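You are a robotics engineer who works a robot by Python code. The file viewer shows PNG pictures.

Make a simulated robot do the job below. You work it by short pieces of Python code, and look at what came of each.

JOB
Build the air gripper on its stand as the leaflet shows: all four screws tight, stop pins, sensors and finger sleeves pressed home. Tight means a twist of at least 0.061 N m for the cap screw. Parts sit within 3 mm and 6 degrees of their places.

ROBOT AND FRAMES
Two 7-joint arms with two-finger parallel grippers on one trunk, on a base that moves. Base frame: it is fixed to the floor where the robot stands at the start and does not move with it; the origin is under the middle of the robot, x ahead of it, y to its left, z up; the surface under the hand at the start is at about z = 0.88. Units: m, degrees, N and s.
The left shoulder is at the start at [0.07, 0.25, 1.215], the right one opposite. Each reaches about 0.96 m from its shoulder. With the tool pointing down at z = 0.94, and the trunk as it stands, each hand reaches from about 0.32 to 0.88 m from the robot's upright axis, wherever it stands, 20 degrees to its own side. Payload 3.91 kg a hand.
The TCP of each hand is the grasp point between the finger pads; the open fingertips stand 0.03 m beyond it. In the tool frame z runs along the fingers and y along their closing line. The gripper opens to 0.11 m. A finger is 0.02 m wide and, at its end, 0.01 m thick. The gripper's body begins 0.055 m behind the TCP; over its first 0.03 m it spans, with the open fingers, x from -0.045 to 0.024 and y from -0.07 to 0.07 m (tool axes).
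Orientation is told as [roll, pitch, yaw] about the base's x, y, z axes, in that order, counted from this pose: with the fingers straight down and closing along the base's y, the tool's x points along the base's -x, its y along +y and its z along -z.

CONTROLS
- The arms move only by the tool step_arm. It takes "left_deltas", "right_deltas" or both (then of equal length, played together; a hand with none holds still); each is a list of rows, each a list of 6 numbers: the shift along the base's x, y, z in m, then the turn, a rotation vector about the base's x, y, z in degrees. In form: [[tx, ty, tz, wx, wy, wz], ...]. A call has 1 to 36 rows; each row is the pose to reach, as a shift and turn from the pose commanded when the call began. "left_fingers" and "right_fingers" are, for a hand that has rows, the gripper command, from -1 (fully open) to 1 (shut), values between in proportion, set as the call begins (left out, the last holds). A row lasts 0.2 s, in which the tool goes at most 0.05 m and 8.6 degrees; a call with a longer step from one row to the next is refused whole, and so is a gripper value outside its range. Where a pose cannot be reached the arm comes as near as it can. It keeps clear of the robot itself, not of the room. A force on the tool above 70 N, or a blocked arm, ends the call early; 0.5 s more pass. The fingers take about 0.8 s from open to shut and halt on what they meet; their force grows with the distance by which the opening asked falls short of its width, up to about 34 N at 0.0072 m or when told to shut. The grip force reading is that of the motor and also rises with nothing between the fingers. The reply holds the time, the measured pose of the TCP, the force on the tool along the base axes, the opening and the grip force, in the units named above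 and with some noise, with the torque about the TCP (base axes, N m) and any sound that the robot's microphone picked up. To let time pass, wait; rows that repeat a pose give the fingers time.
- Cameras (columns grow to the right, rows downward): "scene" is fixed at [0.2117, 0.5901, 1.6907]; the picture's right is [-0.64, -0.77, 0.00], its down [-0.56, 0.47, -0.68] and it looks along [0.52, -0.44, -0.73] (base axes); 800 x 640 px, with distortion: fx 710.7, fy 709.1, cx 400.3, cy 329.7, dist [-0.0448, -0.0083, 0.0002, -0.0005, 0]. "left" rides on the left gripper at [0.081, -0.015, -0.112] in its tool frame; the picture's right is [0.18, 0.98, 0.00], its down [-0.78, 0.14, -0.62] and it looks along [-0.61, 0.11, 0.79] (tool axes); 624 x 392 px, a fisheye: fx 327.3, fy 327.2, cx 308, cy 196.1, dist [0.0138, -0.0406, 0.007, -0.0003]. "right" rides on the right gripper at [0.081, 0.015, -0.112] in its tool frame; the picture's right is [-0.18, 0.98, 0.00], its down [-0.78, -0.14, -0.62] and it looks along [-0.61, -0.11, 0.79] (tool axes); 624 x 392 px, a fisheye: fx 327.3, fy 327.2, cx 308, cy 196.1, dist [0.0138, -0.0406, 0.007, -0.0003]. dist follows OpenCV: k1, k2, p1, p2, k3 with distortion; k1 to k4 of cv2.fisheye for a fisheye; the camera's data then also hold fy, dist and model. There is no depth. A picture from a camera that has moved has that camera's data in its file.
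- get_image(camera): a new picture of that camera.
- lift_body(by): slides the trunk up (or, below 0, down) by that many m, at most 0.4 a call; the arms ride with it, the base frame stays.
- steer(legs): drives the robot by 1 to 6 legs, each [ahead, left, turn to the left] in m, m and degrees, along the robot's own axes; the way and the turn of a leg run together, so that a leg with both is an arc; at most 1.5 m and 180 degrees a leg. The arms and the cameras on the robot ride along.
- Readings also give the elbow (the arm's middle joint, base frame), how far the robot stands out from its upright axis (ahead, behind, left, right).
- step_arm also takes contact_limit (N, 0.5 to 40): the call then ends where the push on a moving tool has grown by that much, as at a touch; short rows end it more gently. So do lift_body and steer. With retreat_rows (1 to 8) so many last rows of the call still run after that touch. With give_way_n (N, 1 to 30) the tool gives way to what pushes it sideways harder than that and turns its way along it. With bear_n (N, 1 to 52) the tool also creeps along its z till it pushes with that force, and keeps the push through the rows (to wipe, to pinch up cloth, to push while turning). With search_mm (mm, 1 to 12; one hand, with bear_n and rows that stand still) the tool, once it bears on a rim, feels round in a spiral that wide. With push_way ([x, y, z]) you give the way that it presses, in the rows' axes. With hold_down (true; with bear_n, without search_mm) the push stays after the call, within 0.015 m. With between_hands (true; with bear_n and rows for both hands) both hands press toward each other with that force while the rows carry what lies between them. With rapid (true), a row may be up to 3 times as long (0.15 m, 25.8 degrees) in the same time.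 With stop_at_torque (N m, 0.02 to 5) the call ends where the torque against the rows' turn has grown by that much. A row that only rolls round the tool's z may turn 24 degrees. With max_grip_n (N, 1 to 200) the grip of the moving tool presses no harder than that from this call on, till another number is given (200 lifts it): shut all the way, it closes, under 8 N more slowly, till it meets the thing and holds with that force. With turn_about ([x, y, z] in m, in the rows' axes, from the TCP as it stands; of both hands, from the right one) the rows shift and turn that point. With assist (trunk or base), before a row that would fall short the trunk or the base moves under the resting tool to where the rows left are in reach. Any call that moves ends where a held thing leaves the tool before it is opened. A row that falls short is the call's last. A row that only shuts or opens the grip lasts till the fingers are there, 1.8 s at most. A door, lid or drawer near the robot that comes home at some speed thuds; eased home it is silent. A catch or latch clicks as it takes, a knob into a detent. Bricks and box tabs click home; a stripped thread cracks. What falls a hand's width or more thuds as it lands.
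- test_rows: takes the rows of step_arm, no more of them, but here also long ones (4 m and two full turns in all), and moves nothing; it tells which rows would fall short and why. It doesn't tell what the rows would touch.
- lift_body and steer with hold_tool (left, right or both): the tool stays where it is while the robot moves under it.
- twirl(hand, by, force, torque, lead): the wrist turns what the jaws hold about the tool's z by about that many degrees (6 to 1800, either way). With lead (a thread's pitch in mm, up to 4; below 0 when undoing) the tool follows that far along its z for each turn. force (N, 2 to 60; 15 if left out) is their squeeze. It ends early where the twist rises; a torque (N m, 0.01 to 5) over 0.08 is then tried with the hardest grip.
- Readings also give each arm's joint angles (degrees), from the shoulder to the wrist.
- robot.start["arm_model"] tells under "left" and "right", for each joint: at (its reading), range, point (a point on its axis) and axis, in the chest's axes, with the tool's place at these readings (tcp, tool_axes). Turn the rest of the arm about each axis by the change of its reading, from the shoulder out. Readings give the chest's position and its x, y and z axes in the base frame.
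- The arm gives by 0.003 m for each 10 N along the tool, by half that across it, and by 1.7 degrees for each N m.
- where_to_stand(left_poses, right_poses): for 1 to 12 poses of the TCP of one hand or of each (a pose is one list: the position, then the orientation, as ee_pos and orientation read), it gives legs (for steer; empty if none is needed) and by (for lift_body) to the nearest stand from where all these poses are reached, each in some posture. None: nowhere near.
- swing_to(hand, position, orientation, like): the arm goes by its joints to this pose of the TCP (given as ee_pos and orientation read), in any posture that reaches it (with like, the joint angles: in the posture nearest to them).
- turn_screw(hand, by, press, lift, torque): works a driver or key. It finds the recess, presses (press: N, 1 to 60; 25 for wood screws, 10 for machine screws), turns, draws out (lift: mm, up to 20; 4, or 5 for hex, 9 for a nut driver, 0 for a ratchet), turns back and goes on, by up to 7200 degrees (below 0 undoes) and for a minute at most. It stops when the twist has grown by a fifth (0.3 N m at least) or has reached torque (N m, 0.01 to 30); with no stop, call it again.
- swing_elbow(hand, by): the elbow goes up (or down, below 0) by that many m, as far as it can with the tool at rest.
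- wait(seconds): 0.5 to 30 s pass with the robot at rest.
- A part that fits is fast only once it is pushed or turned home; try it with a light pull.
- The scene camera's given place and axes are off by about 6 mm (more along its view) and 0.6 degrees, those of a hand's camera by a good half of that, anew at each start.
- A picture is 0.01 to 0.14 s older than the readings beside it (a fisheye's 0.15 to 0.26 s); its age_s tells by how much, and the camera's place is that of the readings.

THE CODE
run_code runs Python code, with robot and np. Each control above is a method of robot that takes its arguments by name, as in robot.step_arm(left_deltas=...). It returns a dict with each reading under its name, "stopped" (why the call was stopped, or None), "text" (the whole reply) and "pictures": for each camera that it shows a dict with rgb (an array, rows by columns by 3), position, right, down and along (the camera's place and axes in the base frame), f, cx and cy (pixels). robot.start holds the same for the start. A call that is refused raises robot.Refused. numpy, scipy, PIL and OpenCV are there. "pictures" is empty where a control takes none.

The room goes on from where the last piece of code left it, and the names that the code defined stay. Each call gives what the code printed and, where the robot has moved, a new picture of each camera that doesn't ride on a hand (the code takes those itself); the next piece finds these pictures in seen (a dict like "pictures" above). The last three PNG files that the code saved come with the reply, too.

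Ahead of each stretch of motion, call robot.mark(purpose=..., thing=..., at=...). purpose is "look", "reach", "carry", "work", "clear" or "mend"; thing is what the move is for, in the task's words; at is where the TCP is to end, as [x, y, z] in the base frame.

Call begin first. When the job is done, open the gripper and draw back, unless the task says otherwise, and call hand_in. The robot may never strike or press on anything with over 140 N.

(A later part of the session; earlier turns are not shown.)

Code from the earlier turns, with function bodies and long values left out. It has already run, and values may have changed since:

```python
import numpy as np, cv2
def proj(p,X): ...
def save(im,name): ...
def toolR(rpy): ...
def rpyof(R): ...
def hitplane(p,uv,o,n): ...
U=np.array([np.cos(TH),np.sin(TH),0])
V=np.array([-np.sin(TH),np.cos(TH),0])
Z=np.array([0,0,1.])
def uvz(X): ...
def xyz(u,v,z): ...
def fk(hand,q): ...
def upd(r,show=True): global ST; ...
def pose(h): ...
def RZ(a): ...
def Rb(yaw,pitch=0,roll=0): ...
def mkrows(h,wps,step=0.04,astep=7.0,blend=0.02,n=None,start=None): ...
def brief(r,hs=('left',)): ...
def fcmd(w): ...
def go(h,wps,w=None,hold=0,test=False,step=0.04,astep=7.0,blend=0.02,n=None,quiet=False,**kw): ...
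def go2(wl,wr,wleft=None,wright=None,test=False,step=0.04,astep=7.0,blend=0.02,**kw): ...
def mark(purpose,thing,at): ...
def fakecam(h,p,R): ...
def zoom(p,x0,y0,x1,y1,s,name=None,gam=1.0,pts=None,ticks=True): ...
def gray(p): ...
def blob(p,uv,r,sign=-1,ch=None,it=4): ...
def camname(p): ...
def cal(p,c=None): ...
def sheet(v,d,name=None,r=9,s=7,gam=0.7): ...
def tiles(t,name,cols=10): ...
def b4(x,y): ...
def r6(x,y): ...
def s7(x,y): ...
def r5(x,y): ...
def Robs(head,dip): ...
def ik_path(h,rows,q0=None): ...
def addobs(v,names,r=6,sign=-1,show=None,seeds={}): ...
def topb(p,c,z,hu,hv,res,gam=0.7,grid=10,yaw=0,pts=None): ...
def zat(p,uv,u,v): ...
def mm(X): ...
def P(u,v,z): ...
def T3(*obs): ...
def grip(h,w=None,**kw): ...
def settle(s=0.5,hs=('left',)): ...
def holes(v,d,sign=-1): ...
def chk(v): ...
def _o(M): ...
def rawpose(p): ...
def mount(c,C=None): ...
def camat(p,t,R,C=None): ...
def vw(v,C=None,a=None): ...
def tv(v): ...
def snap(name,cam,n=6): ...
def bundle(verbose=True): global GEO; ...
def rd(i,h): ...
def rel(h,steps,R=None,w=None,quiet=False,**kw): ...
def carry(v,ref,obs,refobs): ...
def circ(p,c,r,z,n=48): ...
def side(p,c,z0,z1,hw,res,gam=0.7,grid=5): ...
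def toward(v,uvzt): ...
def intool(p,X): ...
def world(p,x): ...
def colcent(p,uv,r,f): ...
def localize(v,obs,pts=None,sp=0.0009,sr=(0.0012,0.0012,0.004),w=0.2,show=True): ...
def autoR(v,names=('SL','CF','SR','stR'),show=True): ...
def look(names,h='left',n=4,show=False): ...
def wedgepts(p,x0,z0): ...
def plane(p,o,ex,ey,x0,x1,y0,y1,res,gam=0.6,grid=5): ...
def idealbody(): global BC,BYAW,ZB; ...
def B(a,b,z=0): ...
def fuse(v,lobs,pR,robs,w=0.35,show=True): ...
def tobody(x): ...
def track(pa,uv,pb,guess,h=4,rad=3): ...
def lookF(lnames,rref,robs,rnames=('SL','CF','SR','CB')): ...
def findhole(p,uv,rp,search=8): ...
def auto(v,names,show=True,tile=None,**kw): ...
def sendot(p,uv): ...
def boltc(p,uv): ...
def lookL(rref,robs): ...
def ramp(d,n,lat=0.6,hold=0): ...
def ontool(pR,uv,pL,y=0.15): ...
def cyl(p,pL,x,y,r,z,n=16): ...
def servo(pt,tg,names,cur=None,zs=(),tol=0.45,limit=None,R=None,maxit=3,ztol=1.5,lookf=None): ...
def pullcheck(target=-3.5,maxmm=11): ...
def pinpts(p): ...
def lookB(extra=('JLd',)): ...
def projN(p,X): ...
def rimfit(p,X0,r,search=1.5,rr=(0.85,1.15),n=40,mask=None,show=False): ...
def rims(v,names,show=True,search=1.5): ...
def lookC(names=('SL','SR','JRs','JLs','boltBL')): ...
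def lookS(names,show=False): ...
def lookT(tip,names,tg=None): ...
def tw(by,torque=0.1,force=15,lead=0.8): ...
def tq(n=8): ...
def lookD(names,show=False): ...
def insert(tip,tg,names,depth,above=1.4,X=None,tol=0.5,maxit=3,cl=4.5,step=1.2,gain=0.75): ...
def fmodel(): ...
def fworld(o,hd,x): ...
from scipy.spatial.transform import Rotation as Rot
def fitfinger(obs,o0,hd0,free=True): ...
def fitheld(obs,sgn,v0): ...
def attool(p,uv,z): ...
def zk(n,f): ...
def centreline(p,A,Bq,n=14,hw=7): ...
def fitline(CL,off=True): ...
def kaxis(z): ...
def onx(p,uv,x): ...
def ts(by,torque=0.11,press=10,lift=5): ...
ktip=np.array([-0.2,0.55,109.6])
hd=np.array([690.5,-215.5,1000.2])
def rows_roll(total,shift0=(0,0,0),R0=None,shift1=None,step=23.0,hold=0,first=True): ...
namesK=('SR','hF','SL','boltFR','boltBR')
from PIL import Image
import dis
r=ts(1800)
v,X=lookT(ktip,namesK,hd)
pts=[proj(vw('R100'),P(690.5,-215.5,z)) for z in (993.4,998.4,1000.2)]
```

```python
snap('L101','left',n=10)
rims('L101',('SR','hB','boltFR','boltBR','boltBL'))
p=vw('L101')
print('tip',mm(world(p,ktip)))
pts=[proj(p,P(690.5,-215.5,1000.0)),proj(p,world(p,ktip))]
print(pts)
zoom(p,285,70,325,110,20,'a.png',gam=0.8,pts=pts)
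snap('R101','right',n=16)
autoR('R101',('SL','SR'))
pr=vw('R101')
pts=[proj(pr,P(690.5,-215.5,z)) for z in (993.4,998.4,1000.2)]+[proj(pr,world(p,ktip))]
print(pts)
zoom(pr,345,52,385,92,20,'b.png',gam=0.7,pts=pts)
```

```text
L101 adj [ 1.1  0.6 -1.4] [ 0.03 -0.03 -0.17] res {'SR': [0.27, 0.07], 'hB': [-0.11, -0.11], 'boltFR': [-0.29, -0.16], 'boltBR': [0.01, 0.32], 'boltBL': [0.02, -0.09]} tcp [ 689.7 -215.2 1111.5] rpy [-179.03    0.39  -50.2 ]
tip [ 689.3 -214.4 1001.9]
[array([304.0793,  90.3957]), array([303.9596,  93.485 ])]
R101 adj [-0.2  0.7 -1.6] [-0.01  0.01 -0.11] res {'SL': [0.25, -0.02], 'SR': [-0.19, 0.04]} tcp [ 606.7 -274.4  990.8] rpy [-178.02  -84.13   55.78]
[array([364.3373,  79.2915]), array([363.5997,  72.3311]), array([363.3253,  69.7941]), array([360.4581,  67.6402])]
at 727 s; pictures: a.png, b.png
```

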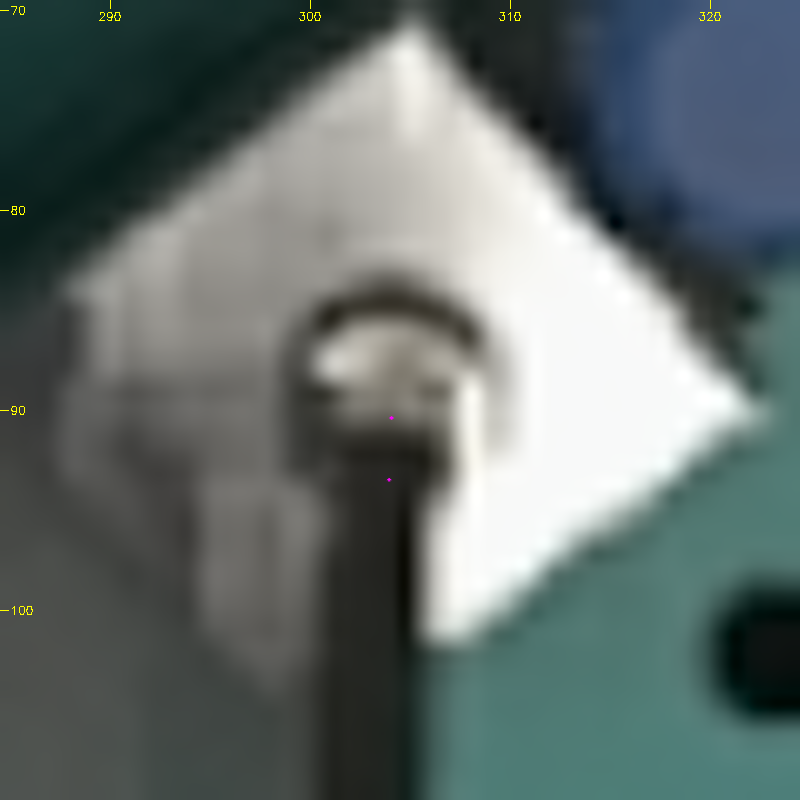

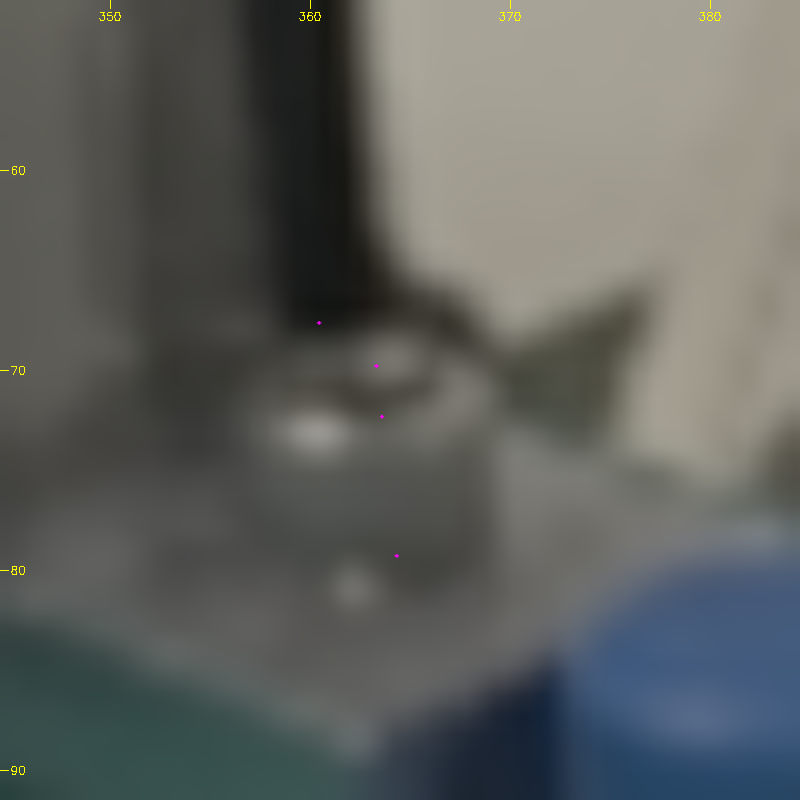

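```python
p,R=pose('left')
R0=Rb(129.9)@R.T
print(np.degrees(Rot.from_matrix(R0).as_rotvec()))
rows=rows_roll(302,shift0=(0.5,-0.5,1.0),hold=2)
print(np.round(rows,4))
t=robot.test_rows(left_deltas=np.array(rows).tolist())
print(t['text'])
```

```text
[-0.5   -0.005  0.001]
[[  0.0006  -0.0004   0.001    0.       0.       0.    ]
 [  0.0006  -0.0004   0.001    0.       0.      21.5714]
 [  0.0006  -0.0004   0.001    0.       0.      43.1429]
 [  0.0006  -0.0004   0.001    0.       0.      64.7143]
 [  0.0006  -0.0004   0.001    0.       0.      86.2857]
 [  0.0006  -0.0004   0.001    0.       0.     107.8571]
 [  0.0006  -0.0004   0.001    0.       0.     129.4286]
 [  0.0006  -0.0004   0.001    0.       0.     151.    ]
 [  0.0006  -0.0004   0.001    0.       0.     172.5714]
 [  0.0006  -0.0004   0.001    0.       0.     194.1429]
 [  0.0006  -0.0004   0.001    0.       0.     215.7143]
 [  0.0006  -0.0004   0.001    0.       0.     237.2857]
 [  0.0006  -0.0004   0.001    0.       0.     258.8571]
 [  0.0006  -0.0004   0.001   -0.      -0.     280.4286]
 [  0.0006  -0.0004   0.001   -0.      -0.     302.    ]
 [  0.0006  -0.0004   0.001   -0.      -0.     302.    ]
 [  0.0006  -0.0004   0.001   -0.      -0.     302.    ]]
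every row is in reach
at 727 s; pictures: scene
```

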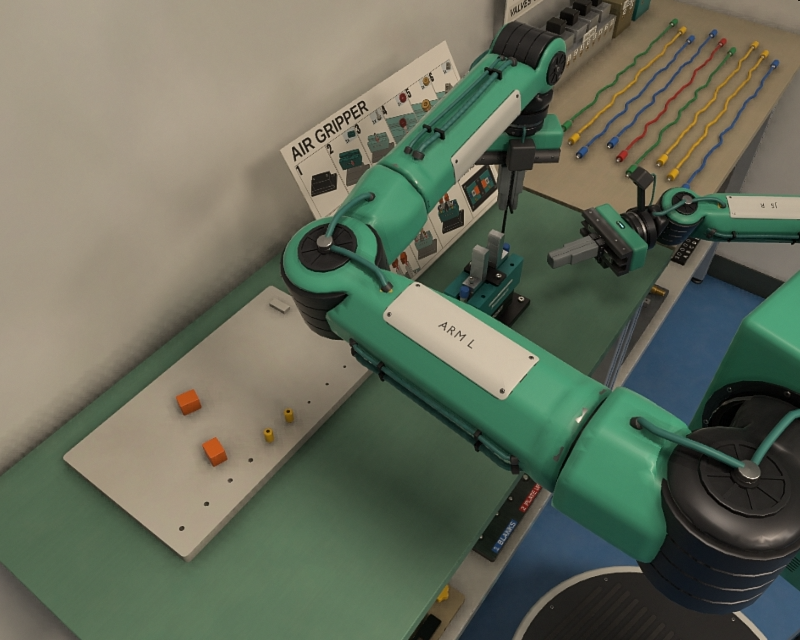

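```python
Rn=Rb(71.9)
off=mm(Rn@ktip/1000)-mm(np.zeros(3)); print(off)
tcp_now=np.array([689.7,-215.2,1111.5])
sh=np.array([690.5,-215.5,1003.0])-off-tcp_now; print(sh)
rows=rows_roll(302,shift0=tuple(sh),R0=R0,hold=2)
print(np.round(rows,4)[[0,1,8,-1]])
mark('work','right finger screw (hex key)',p+P(*sh))
r=upd(robot.step_arm(left_deltas=np.array(rows).tolist()),show=False); brief(r)
hd=np.array([690.5,-215.5,999.7])
snap('L102','left')
Image.fromarray(vw('L102')['rgb']).resize((1248,784),Image.LANCZOS).save('a.png')
```

```text
[ -1.5   0.3 109.6]
[   2.3   -0.6 -218.1]
[[  0.0024  -0.      -0.2181  -0.5     -0.005    0.001 ]
 [  0.0024  -0.      -0.2181  -0.4931  -0.099   21.5723]
 [  0.0024  -0.      -0.2181  -0.0414  -0.7534 172.5709]
 [  0.0024  -0.      -0.2181   2.3902  -1.294  301.9868]]
Traceback (most recent call last):
  File "code216", line 8, in <module>
    r=upd(robot.step_arm(left_deltas=np.array(rows).tolist()),show=False); brief(r)
          ~~~~~~~~~~~~~~^^^^^^^^^^^^^^^^^^^^^^^^^^^^^^^^^^^^^
Refused: row 1 steps farther than a row can; nothing moved
at 727 s; pictures: scene
```

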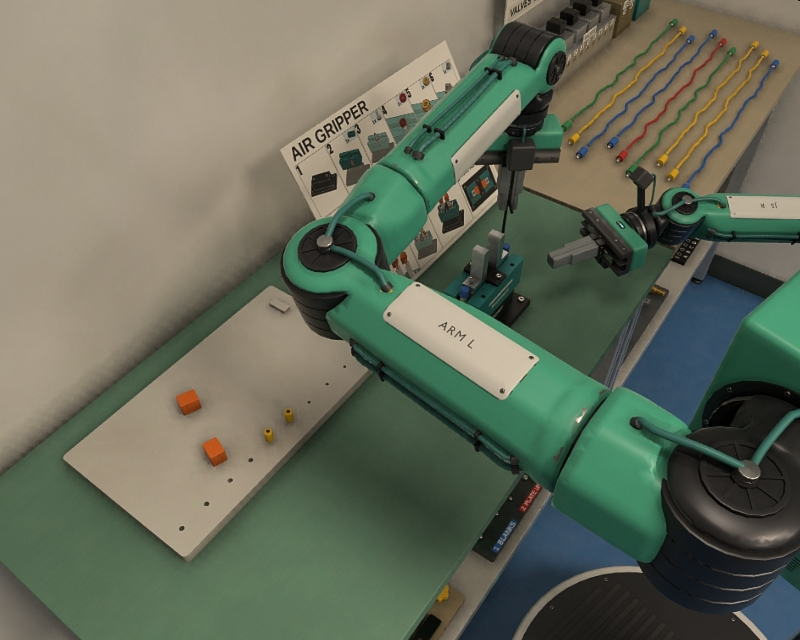

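```python
for y in (0,90,180,270):
    print(y, np.round(Rb(y),4).tolist())
print(U,V,Z)
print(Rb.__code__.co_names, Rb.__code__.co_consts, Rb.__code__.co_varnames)
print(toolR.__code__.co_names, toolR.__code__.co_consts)
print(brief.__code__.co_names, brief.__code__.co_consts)
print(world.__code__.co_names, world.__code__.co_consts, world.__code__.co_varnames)
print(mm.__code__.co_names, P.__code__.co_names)
p=vw('L101'); print(p.keys())
```

```text
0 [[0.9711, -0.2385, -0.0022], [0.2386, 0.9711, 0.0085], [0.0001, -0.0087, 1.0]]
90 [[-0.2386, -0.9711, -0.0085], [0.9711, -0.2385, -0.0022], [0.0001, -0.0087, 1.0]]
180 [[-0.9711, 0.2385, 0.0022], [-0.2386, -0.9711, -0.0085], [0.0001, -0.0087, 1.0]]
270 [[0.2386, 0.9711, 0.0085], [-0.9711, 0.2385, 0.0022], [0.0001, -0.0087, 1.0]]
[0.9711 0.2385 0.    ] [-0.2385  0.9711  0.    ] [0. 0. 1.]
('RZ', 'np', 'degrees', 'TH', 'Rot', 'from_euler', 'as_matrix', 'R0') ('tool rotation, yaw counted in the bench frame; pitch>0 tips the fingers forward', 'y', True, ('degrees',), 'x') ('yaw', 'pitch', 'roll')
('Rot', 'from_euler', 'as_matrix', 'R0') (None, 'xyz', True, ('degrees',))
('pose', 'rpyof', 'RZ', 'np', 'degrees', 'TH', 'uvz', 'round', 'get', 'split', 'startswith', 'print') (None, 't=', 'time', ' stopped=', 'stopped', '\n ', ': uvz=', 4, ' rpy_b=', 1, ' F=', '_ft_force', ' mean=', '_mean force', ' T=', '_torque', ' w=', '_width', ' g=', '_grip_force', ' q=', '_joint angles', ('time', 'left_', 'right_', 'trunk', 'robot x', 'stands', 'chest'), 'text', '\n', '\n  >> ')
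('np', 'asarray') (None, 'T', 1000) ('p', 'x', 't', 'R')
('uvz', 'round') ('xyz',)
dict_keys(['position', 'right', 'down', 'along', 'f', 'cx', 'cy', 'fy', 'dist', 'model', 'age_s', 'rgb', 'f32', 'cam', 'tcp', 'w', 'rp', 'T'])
at 727 s; pictures: none, as the robot has not moved
```

```python
R0=np.diag([-1.,1.,-1.])
import types,builtins
G=globals(); used={}
def names(co):
    s=set()
    for ins in dis.get_instructions(co):
        if ins.opname in('LOAD_GLOBAL','STORE_GLOBAL'): s.add(ins.argval)
    for c in co.co_consts:
        if isinstance(c,types.CodeType): s|=names(c)
    return s
for k,f in list(G.items()):
    if isinstance(f,types.FunctionType) and f.__globals__ is G:
        for n in names(f.__code__):
            if n in G and not callable(G[n]) and not isinstance(G[n],types.ModuleType): used.setdefault(n,[]).append(k)
for n in used: print(n, type(G[n]).__name__, used[n][:6])
print(np.round(pose('left')[1],3), np.round(Rb(129.9),3))
print(rpyof(pose('left')[1]))
```

```text
robot Robot ['grab', 'go', 'go2', 'mark', 'grip', 'settle']
R0 ndarray ['toolR', 'rpyof', 'Rb']
U ndarray ['uvz', 'xyz', 'topb', 'f', 'rows_roll']
V ndarray ['uvz', 'xyz', 'topb', 'f', 'rows_roll']
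Z ndarray ['uvz', 'xyz', 'side', 'f', 'rows_roll']
AM dict ['fk']
LOG list ['upd', 'rd']
ST dict ['upd', 'pose', 'snap', 'ik_path', 'pullcheck']
TH float64 ['Rb', 'brief', 'localize', 'servo', 'fuse']
R1 dict ['fakecam']
L1 dict ['fakecam']
CAL dict ['cal', 'bundle', 'mount']
ADJ dict ['snap', 'vw', 'bundle', 'localize', 'auto', 'fuse']
VIEWS dict ['snap', 'vw', 'bundle', 'sheet', 'chk', 'tv']
WT dict ['bundle']
TIPS list ['bundle']
PT dict ['bundle', 'addobs', 'localize', 'carry', 'auto', 'idealbody']
GEO ndarray ['bundle']
OBS dict ['bundle', 'addobs', 'autoR']
NOM dict ['rawpose', 'mount']
RAD dict ['auto', 'lookB', 'rims', 'lookS', 'lookD']
NS list ['look', 'lookF', 'lookL', 'lookB']
BYAW float64 ['idealbody', 'B', 'tobody']
BC ndarray ['idealbody', 'B', 'tobody']
ZB float64 ['idealbody', 'B', 'tobody']
tip ndarray ['pinpts']
L43 dict ['pinpts']
tF ndarray ['lookC']
NV list ['lookC', 'lookS', 'lookT', 'lookD']
tB ndarray ['lookC']
FHOLE float ['fmodel']
FL float ['fmodel']
FU float ['fmodel']
FT float ['fmodel']
FW float ['fmodel']
FH float ['fmodel']
[[ 0.806 -0.592 -0.   ]
 [-0.592 -0.806  0.009]
 [-0.005 -0.007 -1.   ]] [[ 0.806 -0.592  0.   ]
 [-0.592 -0.806  0.   ]
 [ 0.     0.    -1.   ]]
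[ -0.4  -0.3 143.7]
at 727 s; pictures: none, as the robot has not moved
```

```python
namesB=('SR','hB','boltFR','boltBR','boltBL')
hd=np.array([690.5,-215.5,999.7])
v,X=lookT(ktip,namesB,hd)
pv=vw(v); print(pv['T'])
def safe(rows,lim=0.02):
    a_=np.array(rows); assert np.abs(a_[:,:3]).max()<=lim, a_[:,:3]
    return a_.tolist()
Rn=Rb(71.9)
off=mm(Rn@ktip/1000); print(off)
tcp_now=mm(pv['T'][0]); print(tcp_now)
sh=np.array([690.5,-215.5,1003.0])-off-tcp_now; print(sh)
Rlev=Rb(129.9)@pose('left')[1].T
print(np.degrees(Rot.from_matrix(Rlev).as_rotvec()))
rows=rows_roll(302,shift0=tuple(sh),R0=Rlev,hold=2)
print(np.round(rows,4)[[0,1,8,-1]])
```

```text
L261 adj [ 1.1  0.6 -1.4] [ 0.04 -0.03 -0.18] res {'SR': [0.28, 0.06], 'hB': [-0.1, -0.11], 'boltFR': [-0.29, -0.15], 'boltBR': [-0.01, 0.32], 'boltBL': [0.01, -0.09]} tcp [ 689.7 -215.2 1111.5] rpy [ -0.39  -0.35 129.79]
tip [ 689.3 -214.4 1001.9] to go [ 1.2 -1.1 -2.2]
(array([ 0.7211, -0.0445,  1.1115]), array([[ 0.8048, -0.5936, -0.0009],
       [-0.5936, -0.8047,  0.0091],
       [-0.0061, -0.0068, -1.    ]]))
[  -0.5    0.4 -109.6]
[ 689.7 -215.2 1111.5]
[ 1.3 -0.7  1.1]
[-0.5   -0.005  0.001]
[[  0.0014  -0.0004   0.0011  -0.5     -0.005    0.001 ]
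 [  0.0014  -0.0004   0.0011  -0.4931  -0.099   21.5723]
 [  0.0014  -0.0004   0.0011  -0.0414  -0.7534 172.5709]
 [  0.0014  -0.0004   0.0011   2.3902  -1.294  301.9868]]
at 727 s; pictures: none, as the robot has not moved
```

```python
mark('work','right finger screw (hex key)',pose('left')[0]+P(*sh))
r=upd(robot.step_arm(left_deltas=safe(rows)),show=False); brief(r)
snap('L102','left')
Image.fromarray(vw('L102')['rgb']).resize((1248,784),Image.LANCZOS).save('a.png')
```

```text
t=730.8 stopped=None
 left: uvz=[ 0.6921 -0.2164  1.1142] rpy_b=[ 0.4 -0.1 71.7] F=[0.0, 0.7, 0.1] mean=[-0.02, -0.14, -0.12] T=[0.01, 0.0, 0.0] w=0.0032 g=34.0 q=[94.7, 11.5, -82.6, 89.7, 94.8, -98.5, 164.3]
  >> left joints allow a turn about the tool's z of: [330.0, -10.0]
at 731 s; pictures: scene, a.png
```

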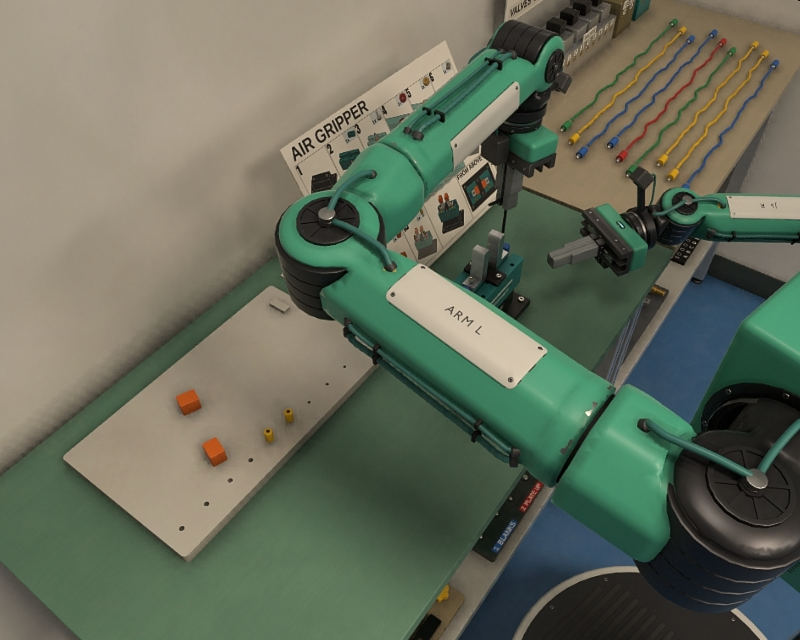

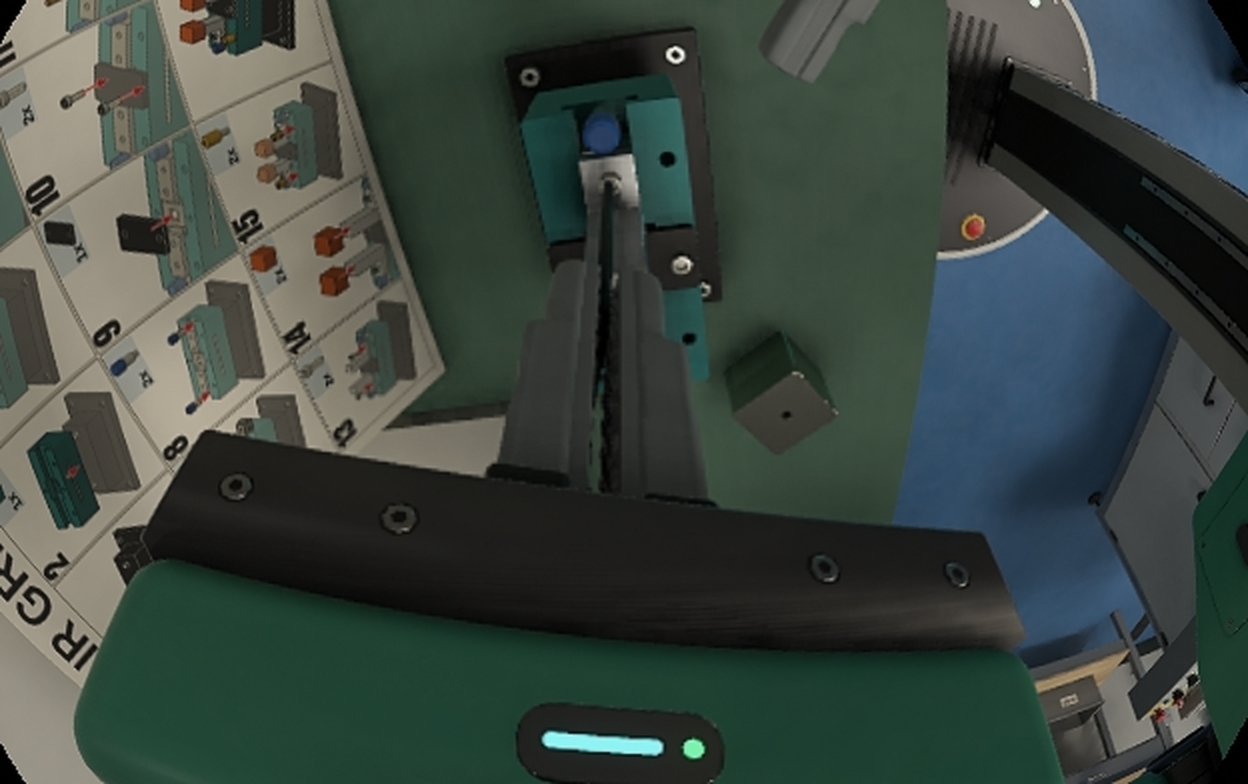

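```python
namesC=('SR','hF','SL','boltFR','boltBR')
v,X=lookT(ktip,namesC,hd)
pv=vw(v)
pts=[proj(pv,P(*hd)),proj(pv,world(pv,ktip))]
print(pts)
zoom(pv,285,70,325,110,20,'a.png',gam=0.8,pts=pts)
snap('R102','right',n=12)
autoR('R102',('SL','SR'))
pr=vw('R102')
pts=[proj(pr,P(*hd))]+[proj(pr,world(pv,ktip))]
print(pts)
zoom(pr,345,52,385,92,20,'b.png',gam=0.7,pts=pts)
```

```text
L262 adj [-0.  -0.4 -0.4] [ 0.01  0.03 -0.93] res {'SR': [0.21, -0.24], 'hF': [-0.27, 0.13], 'SL': [-0.07, 0.06], 'boltFR': [-0.09, -0.0], 'boltBR': [0.23, 0.02]} tcp [ 691.5 -216.7 1113.6] rpy [ 0.31 -0.1  70.86]
tip [ 690.5 -216.  1004. ] to go [ 0.   0.5 -4.3]
[array([304.122 ,  92.0209]), array([303.9596,  93.485 ])]
R102 adj [-0.2  0.4 -1.6] [-0.    0.01 -0.11] res {'SL': [0.22, -0.07], 'SR': [-0.17, 0.08]} tcp [ 606.7 -274.6  990.8] rpy [  -1.3    84.17 -124.14]
[array([363.1702,  70.4373]), array([363.0232,  64.4941])]
at 731 s; pictures: a.png, b.png
```

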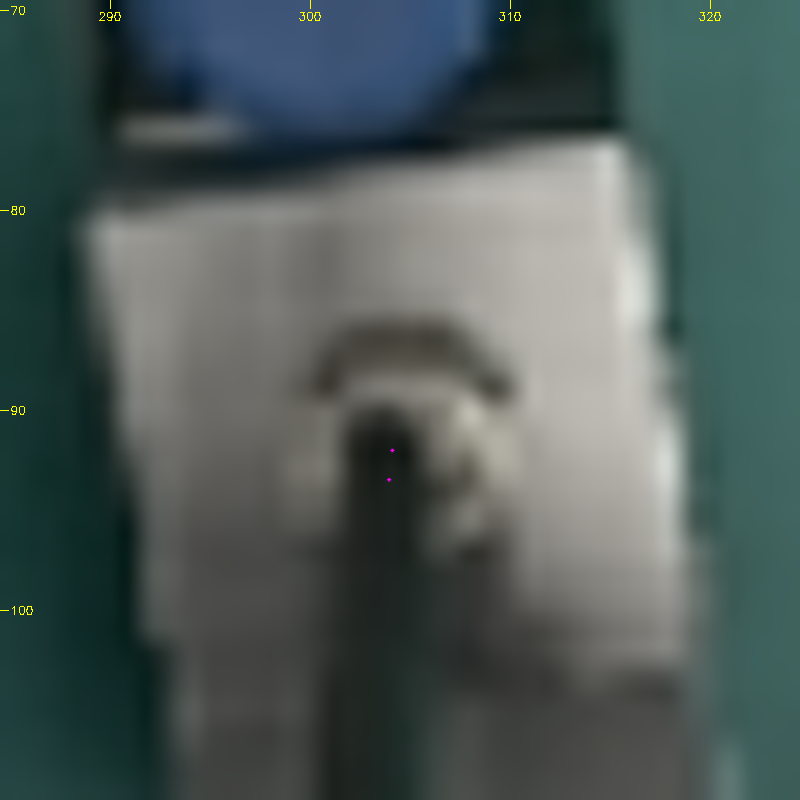

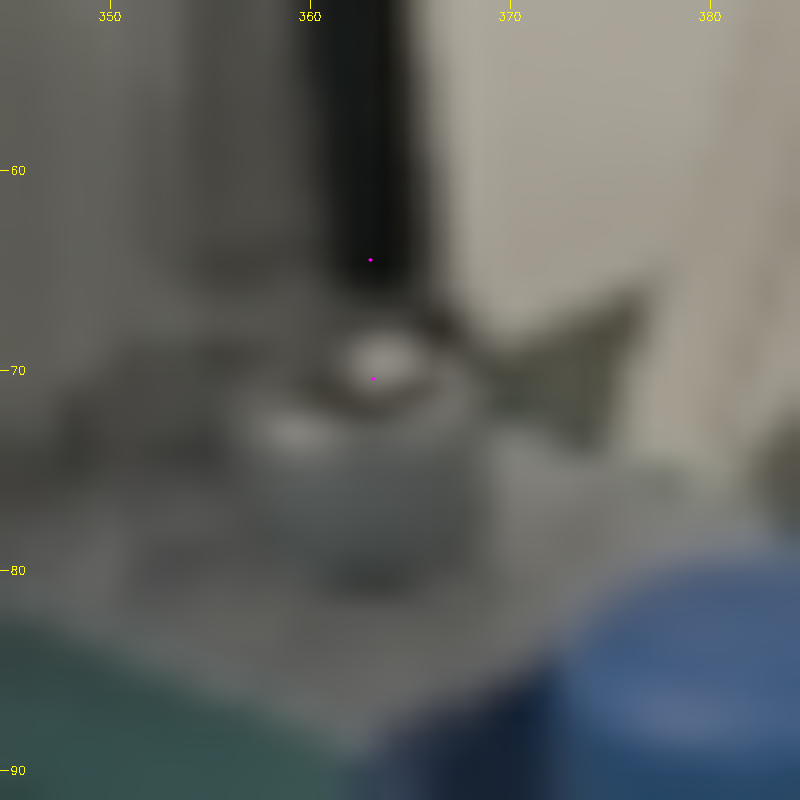

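```python
rel('left',[(-0.4,0,-1.5),(-0.4,0,-3.0)])
r=rel('left',[(0,0,0)]*6,bear_n=9,search_mm=2)
v,X=lookT(ktip,namesC,hd)
snap('R103','right',n=8)
zoom(vw('R103'),345,52,385,92,20,'b.png',gam=0.7)
```

```text
t=731.5 stopped=None
 left: uvz=[ 0.6898 -0.2162  1.1104] rpy_b=[ 0.5 -0.2 72. ] F=[0.2, -0.2, 0.3] mean=None T=[-0.01, -0.01, 0.01] w=0.0032 g=34.3 q=[94.4, 11.6, -82.7, 90.0, 94.5, -98.3, 164.8]
  >> left joints allow a turn about the tool's z of: [330.0, -10.0]
t=748.5 stopped=None
 left: uvz=[ 0.6893 -0.2153  1.1079] rpy_b=[-0.2  0.3 70.8] F=[1.2, -1.6, 8.3] mean=[0.02, 0.57, 7.83] T=[-0.18, -0.11, 0.04] w=0.0032 g=33.9 q=[92.7, 11.9, -80.8, 91.0, 92.6, -99.2, 164.1]
  >> left joints allow a turn about the tool's z of: [330.0, -10.0]
  >> the left tool went since the first touch: [-0.0019, 0.0005, -0.0008]
L263 adj [-0.3  0.1  0.1] [ 0.08 -0.05  0.12] res {'SR': [0.25, -0.44], 'hF': [0.2, -0.16], 'SL': [-0.43, 0.36], 'boltFR': [-0.22, -0.04], 'boltBR': [0.06, 0.6]} tcp [ 688.6 -215.2 1107.7] rpy [-0.23  0.23 71.11]
tip [ 688.4 -215.4  998.1] to go [ 2.1 -0.1  1.6]
at 749 s; pictures: scene, b.png
```

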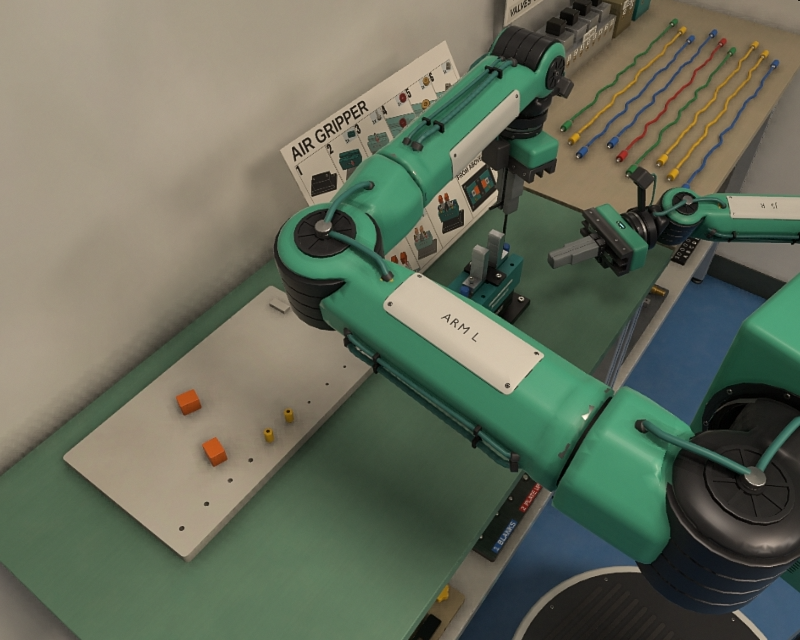

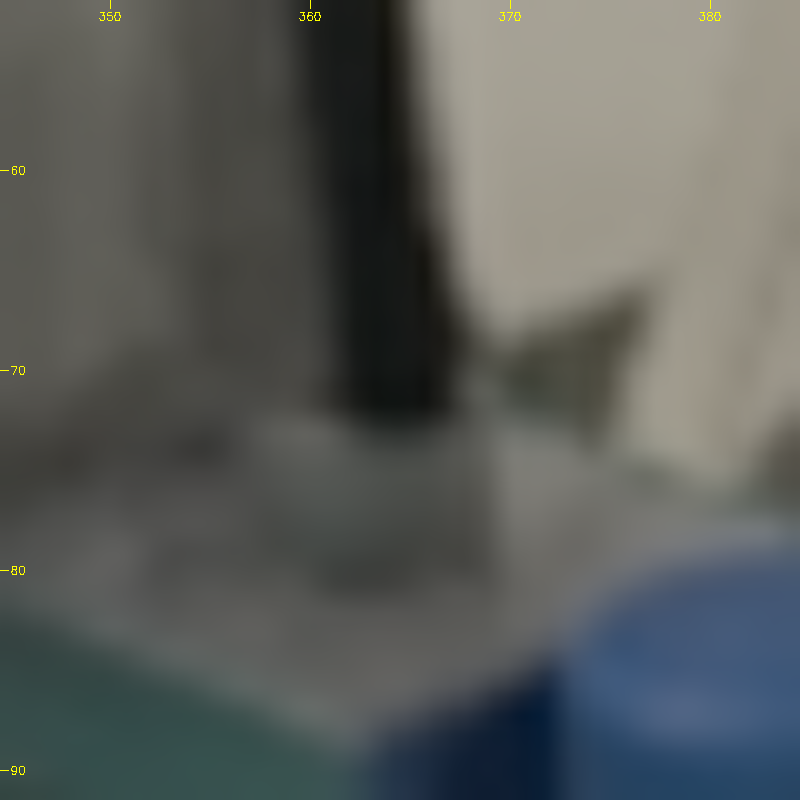

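```python
rows=rows_roll(-300,shift0=(1.3,-0.2,0),step=12)
print(len(rows))
r=upd(robot.step_arm(left_deltas=safe(rows),bear_n=8,stop_at_torque=0.09),show=False); brief(r)
v,X=lookT(ktip,namesB,hd)
snap('R104','right',n=8)
zoom(vw('R104'),345,52,385,92,20,'b.png',gam=0.7)
zoom(vw(v),285,70,325,110,20,'a.png',gam=0.8)
```

```text
26
t=754.2 stopped=None
 left: uvz=[ 0.6903 -0.2147  1.1077] rpy_b=[  0.3   0.2 131.9] F=[-0.3, 0.4, 9.0] mean=None T=[-0.05, -0.01, -0.01] w=0.0032 g=33.6 q=[88.4, 11.1, -75.6, 90.7, 88.5, -103.6, -135.0]
  >> left joints allow a turn about the tool's z of: [30.0, -310.0]
L264 adj [ 1.2 -0.4  0.1] [ 0.08 -0.03  2.88] res {'SR': [0.43, -0.04], 'hB': [-0.12, -0.12], 'boltFR': [-0.18, -0.31], 'boltBR': [0.04, 0.24], 'boltBL': [-0.12, 0.26]} tcp [ 691.3 -214.7 1107.8] rpy [  0.34   0.07 134.91]
tip [ 690.4 -215.5  998.2] to go [0.1 0.  1.5]
at 754 s; pictures: scene, b.png, a.png
```

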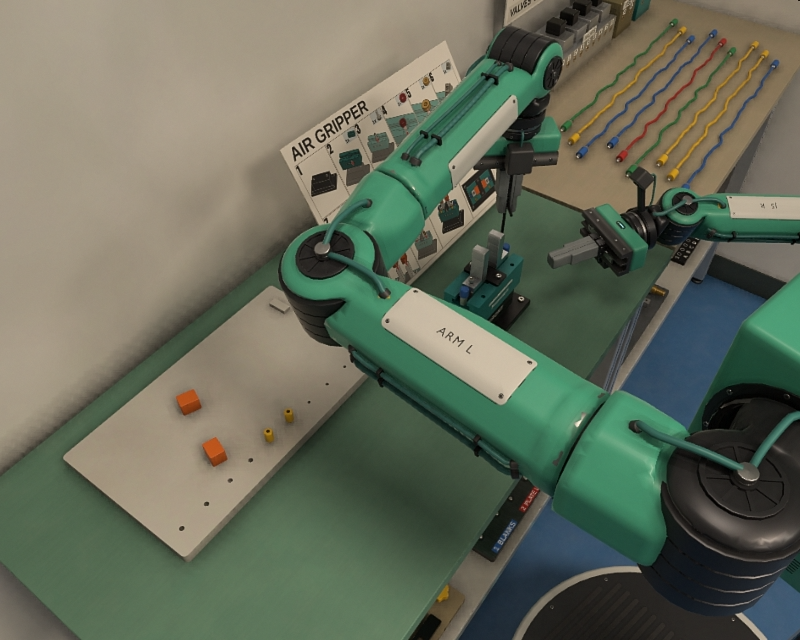

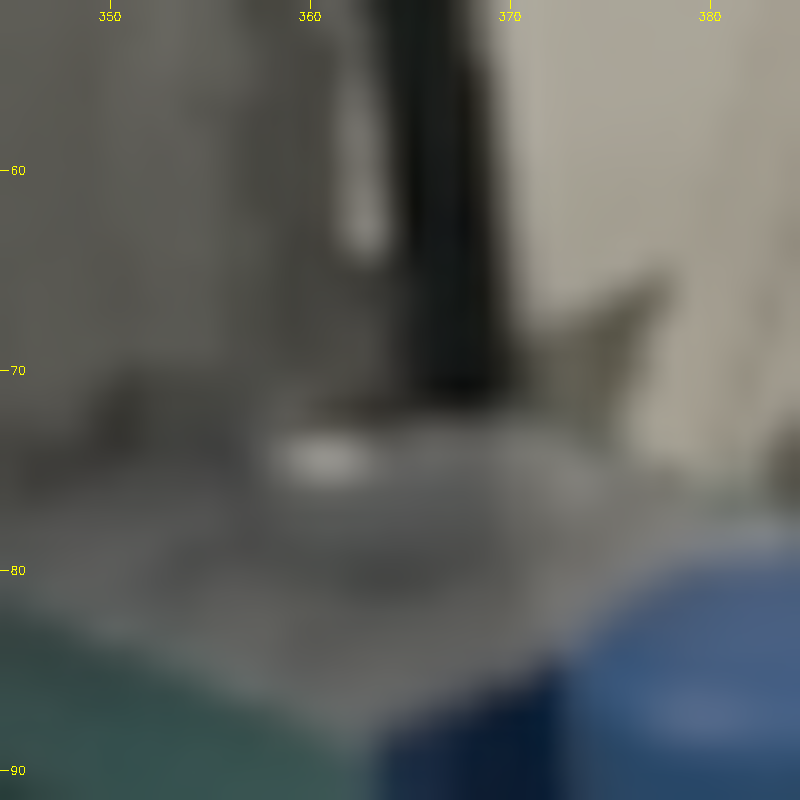

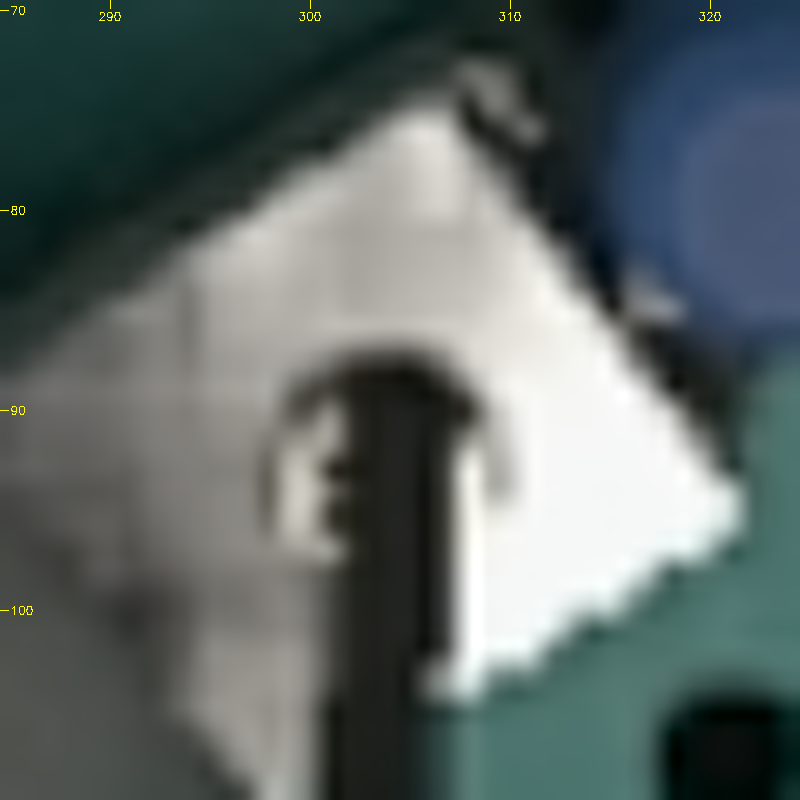

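```python
r=upd(robot.wait(seconds=0.6),show=False); brief(r)
v,X=lookT(ktip,namesB,hd)
pv=vw(v)
snap('R105','right',n=16)
autoR('R105',('SL','SR'))
pr=vw('R105')
pts=[proj(pr,P(690.5,-215.5,z)) for z in (993.4,998.4,1000.2)]+[proj(pr,world(pv,ktip))]
zoom(pr,345,52,385,92,20,'b.png',gam=0.7,pts=pts)
zoom(pv,285,70,325,110,20,'a.png',gam=0.8,pts=[proj(pv,P(690.5,-215.5,998.7)),proj(pv,world(pv,ktip))])
tiles([zoom(vw(n_),270,70,340,260,5,None,gam=0.6) for n_ in ('L98','L101','L262',v)],'c.png',4)
```

```text
t=754.8 stopped=None
 left: uvz=[ 0.6903 -0.2147  1.1077] rpy_b=[  0.3   0.2 131.9] F=[0.2, -0.7, 7.8] mean=[-0.06, -0.44, 8.38] T=[-0.02, -0.04, 0.0] w=0.0032 g=34.0 q=[88.4, 11.1, -75.5, 90.7, 88.5, -103.6, -135.0]
L265 adj [ 1.4 -0.4  0.2] [ 0.04 -0.05 -0.18] res {'SR': [0.26, 0.19], 'hB': [-0.0, -0.19], 'boltFR': [-0.07, -0.1], 'boltBR': [-0.12, 0.1], 'boltBL': [-0.13, -0.02]} tcp [ 691.4 -214.7 1107.9] rpy [  0.36   0.11 131.83]
tip [ 690.5 -215.5  998.3] to go [0.  0.  1.4]
R105 adj [-0.4  0.2 -0.7] [ 0.01  0.   -0.07] res {'SL': [0.12, -0.12], 'SR': [-0.1, 0.11]} tcp [ 606.4 -274.2  990.8] rpy [   0.14   84.13 -122.74]
at 755 s; pictures: scene, b.png, a.png, c.png
```

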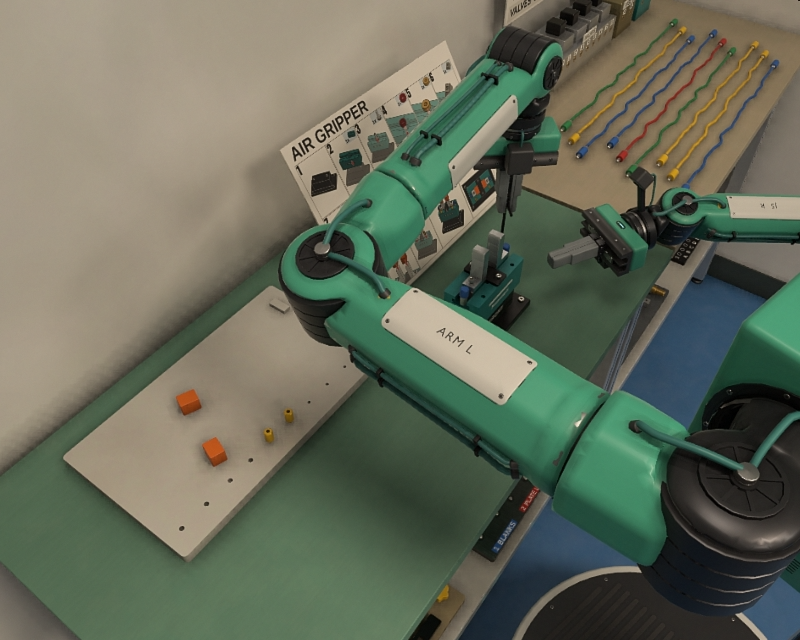

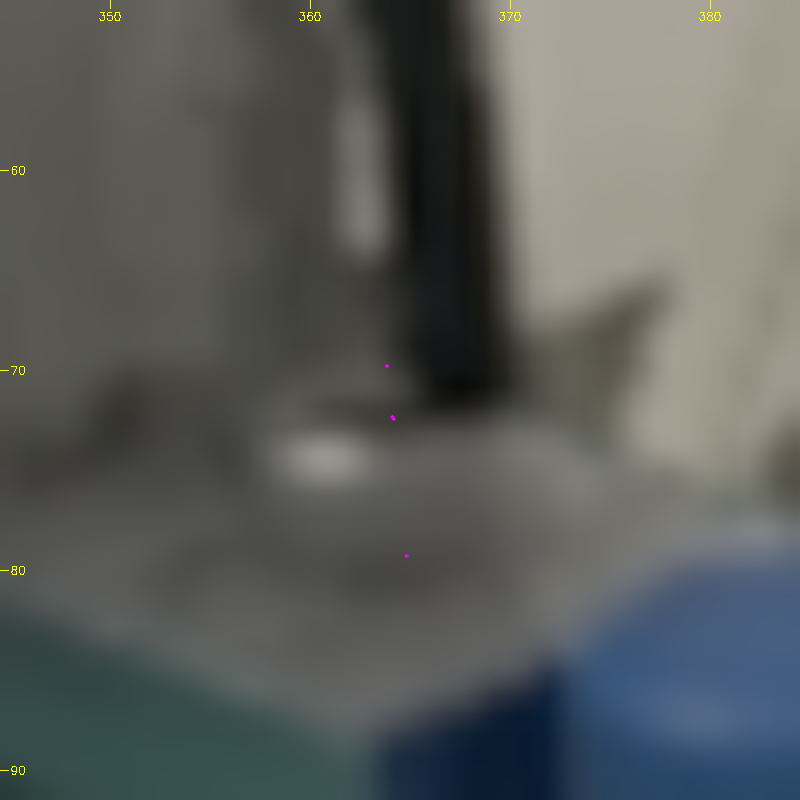

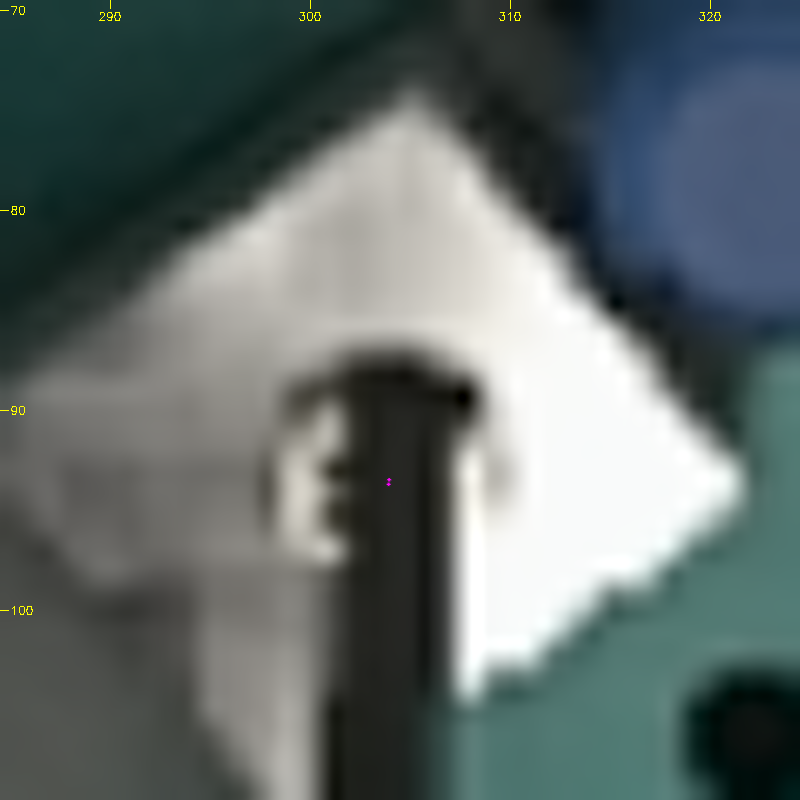

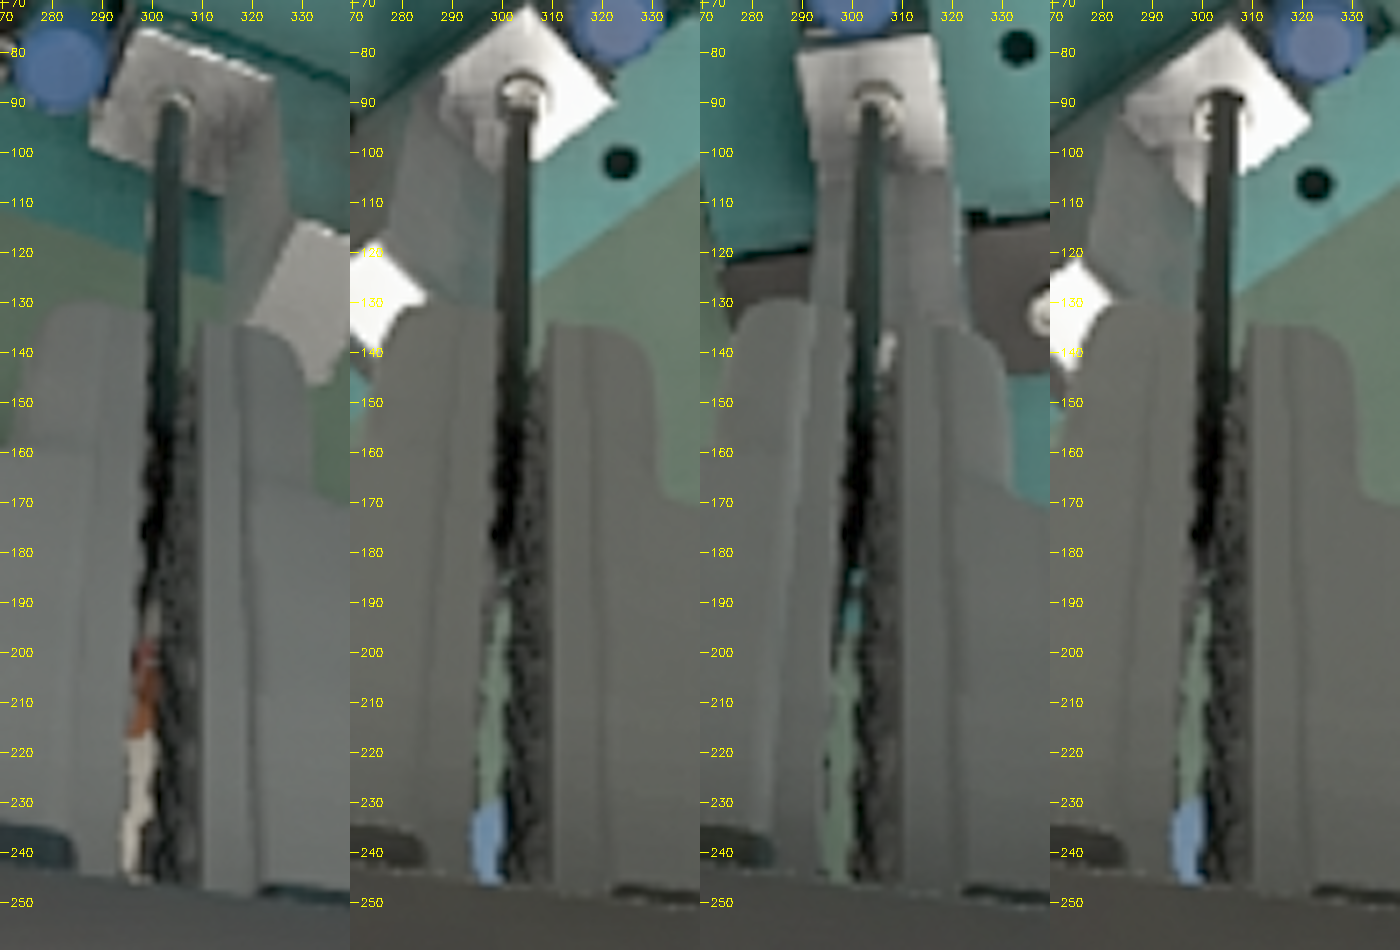

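```python
rows=rows_roll(240,shift0=(0,0,9.0),hold=2)
rows=[rows[0]]+list(rows)
mark('work','right finger screw (hex key)',pose('left')[0]+P(0,0,5))
r=upd(robot.step_arm(left_deltas=safe(rows)),show=False); brief(r)
hd=np.array([690.5,-215.5,998.6])
v,X=lookT(ktip,namesK,hd)
pv=vw(v)
snap('R106','right',n=16)
autoR('R106',('SL','SR'))
pr=vw('R106')
pts=[proj(pr,P(690.5,-215.5,z)) for z in (993.4,998.4,1000.2)]+[proj(pr,world(pv,ktip))]
zoom(pr,345,47,385,87,20,'b.png',gam=0.7,pts=pts)
zoom(pv,285,70,325,110,20,'a.png',gam=0.8,pts=[proj(pv,P(*hd)),proj(pv,world(pv,ktip))])
```

```text
t=757.9 stopped=None
 left: uvz=[ 0.6911 -0.2155  1.1132] rpy_b=[ 0.5  0.  11.9] F=[-0.1, -0.5, -0.8] mean=[-0.12, -0.18, -0.54] T=[-0.01, 0.01, -0.03] w=0.0032 g=33.8 q=[93.9, 11.6, -82.1, 90.2, 93.9, -99.0, 104.9]
  >> left joints allow a turn about the tool's z of: [270.0, -70.0]
L266 adj [-0.1  0.5  0.2] [ 0.04  0.07 -0.64] res {'SR': [-0.04, -0.17], 'hF': [-0.12, 0.32], 'SL': [0.07, 0.08], 'boltFR': [-0.06, -0.03], 'boltBR': [0.22, -0.22]} tcp [ 690.3 -215.  1112.6] rpy [ 0.49  0.1  11.51]
tip [ 690.  -213.5 1003. ] to go [ 0.5 -2.  -4.4]
R106 adj [-1.3  0.  -1. ] [ 0.02  0.   -0.04] res {'SL': [0.05, -0.19], 'SR': [-0.06, 0.18]} tcp [ 606.1 -274.7  991. ] rpy [  -0.4    84.05 -123.27]
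at 758 s; pictures: scene, b.png, a.png
```

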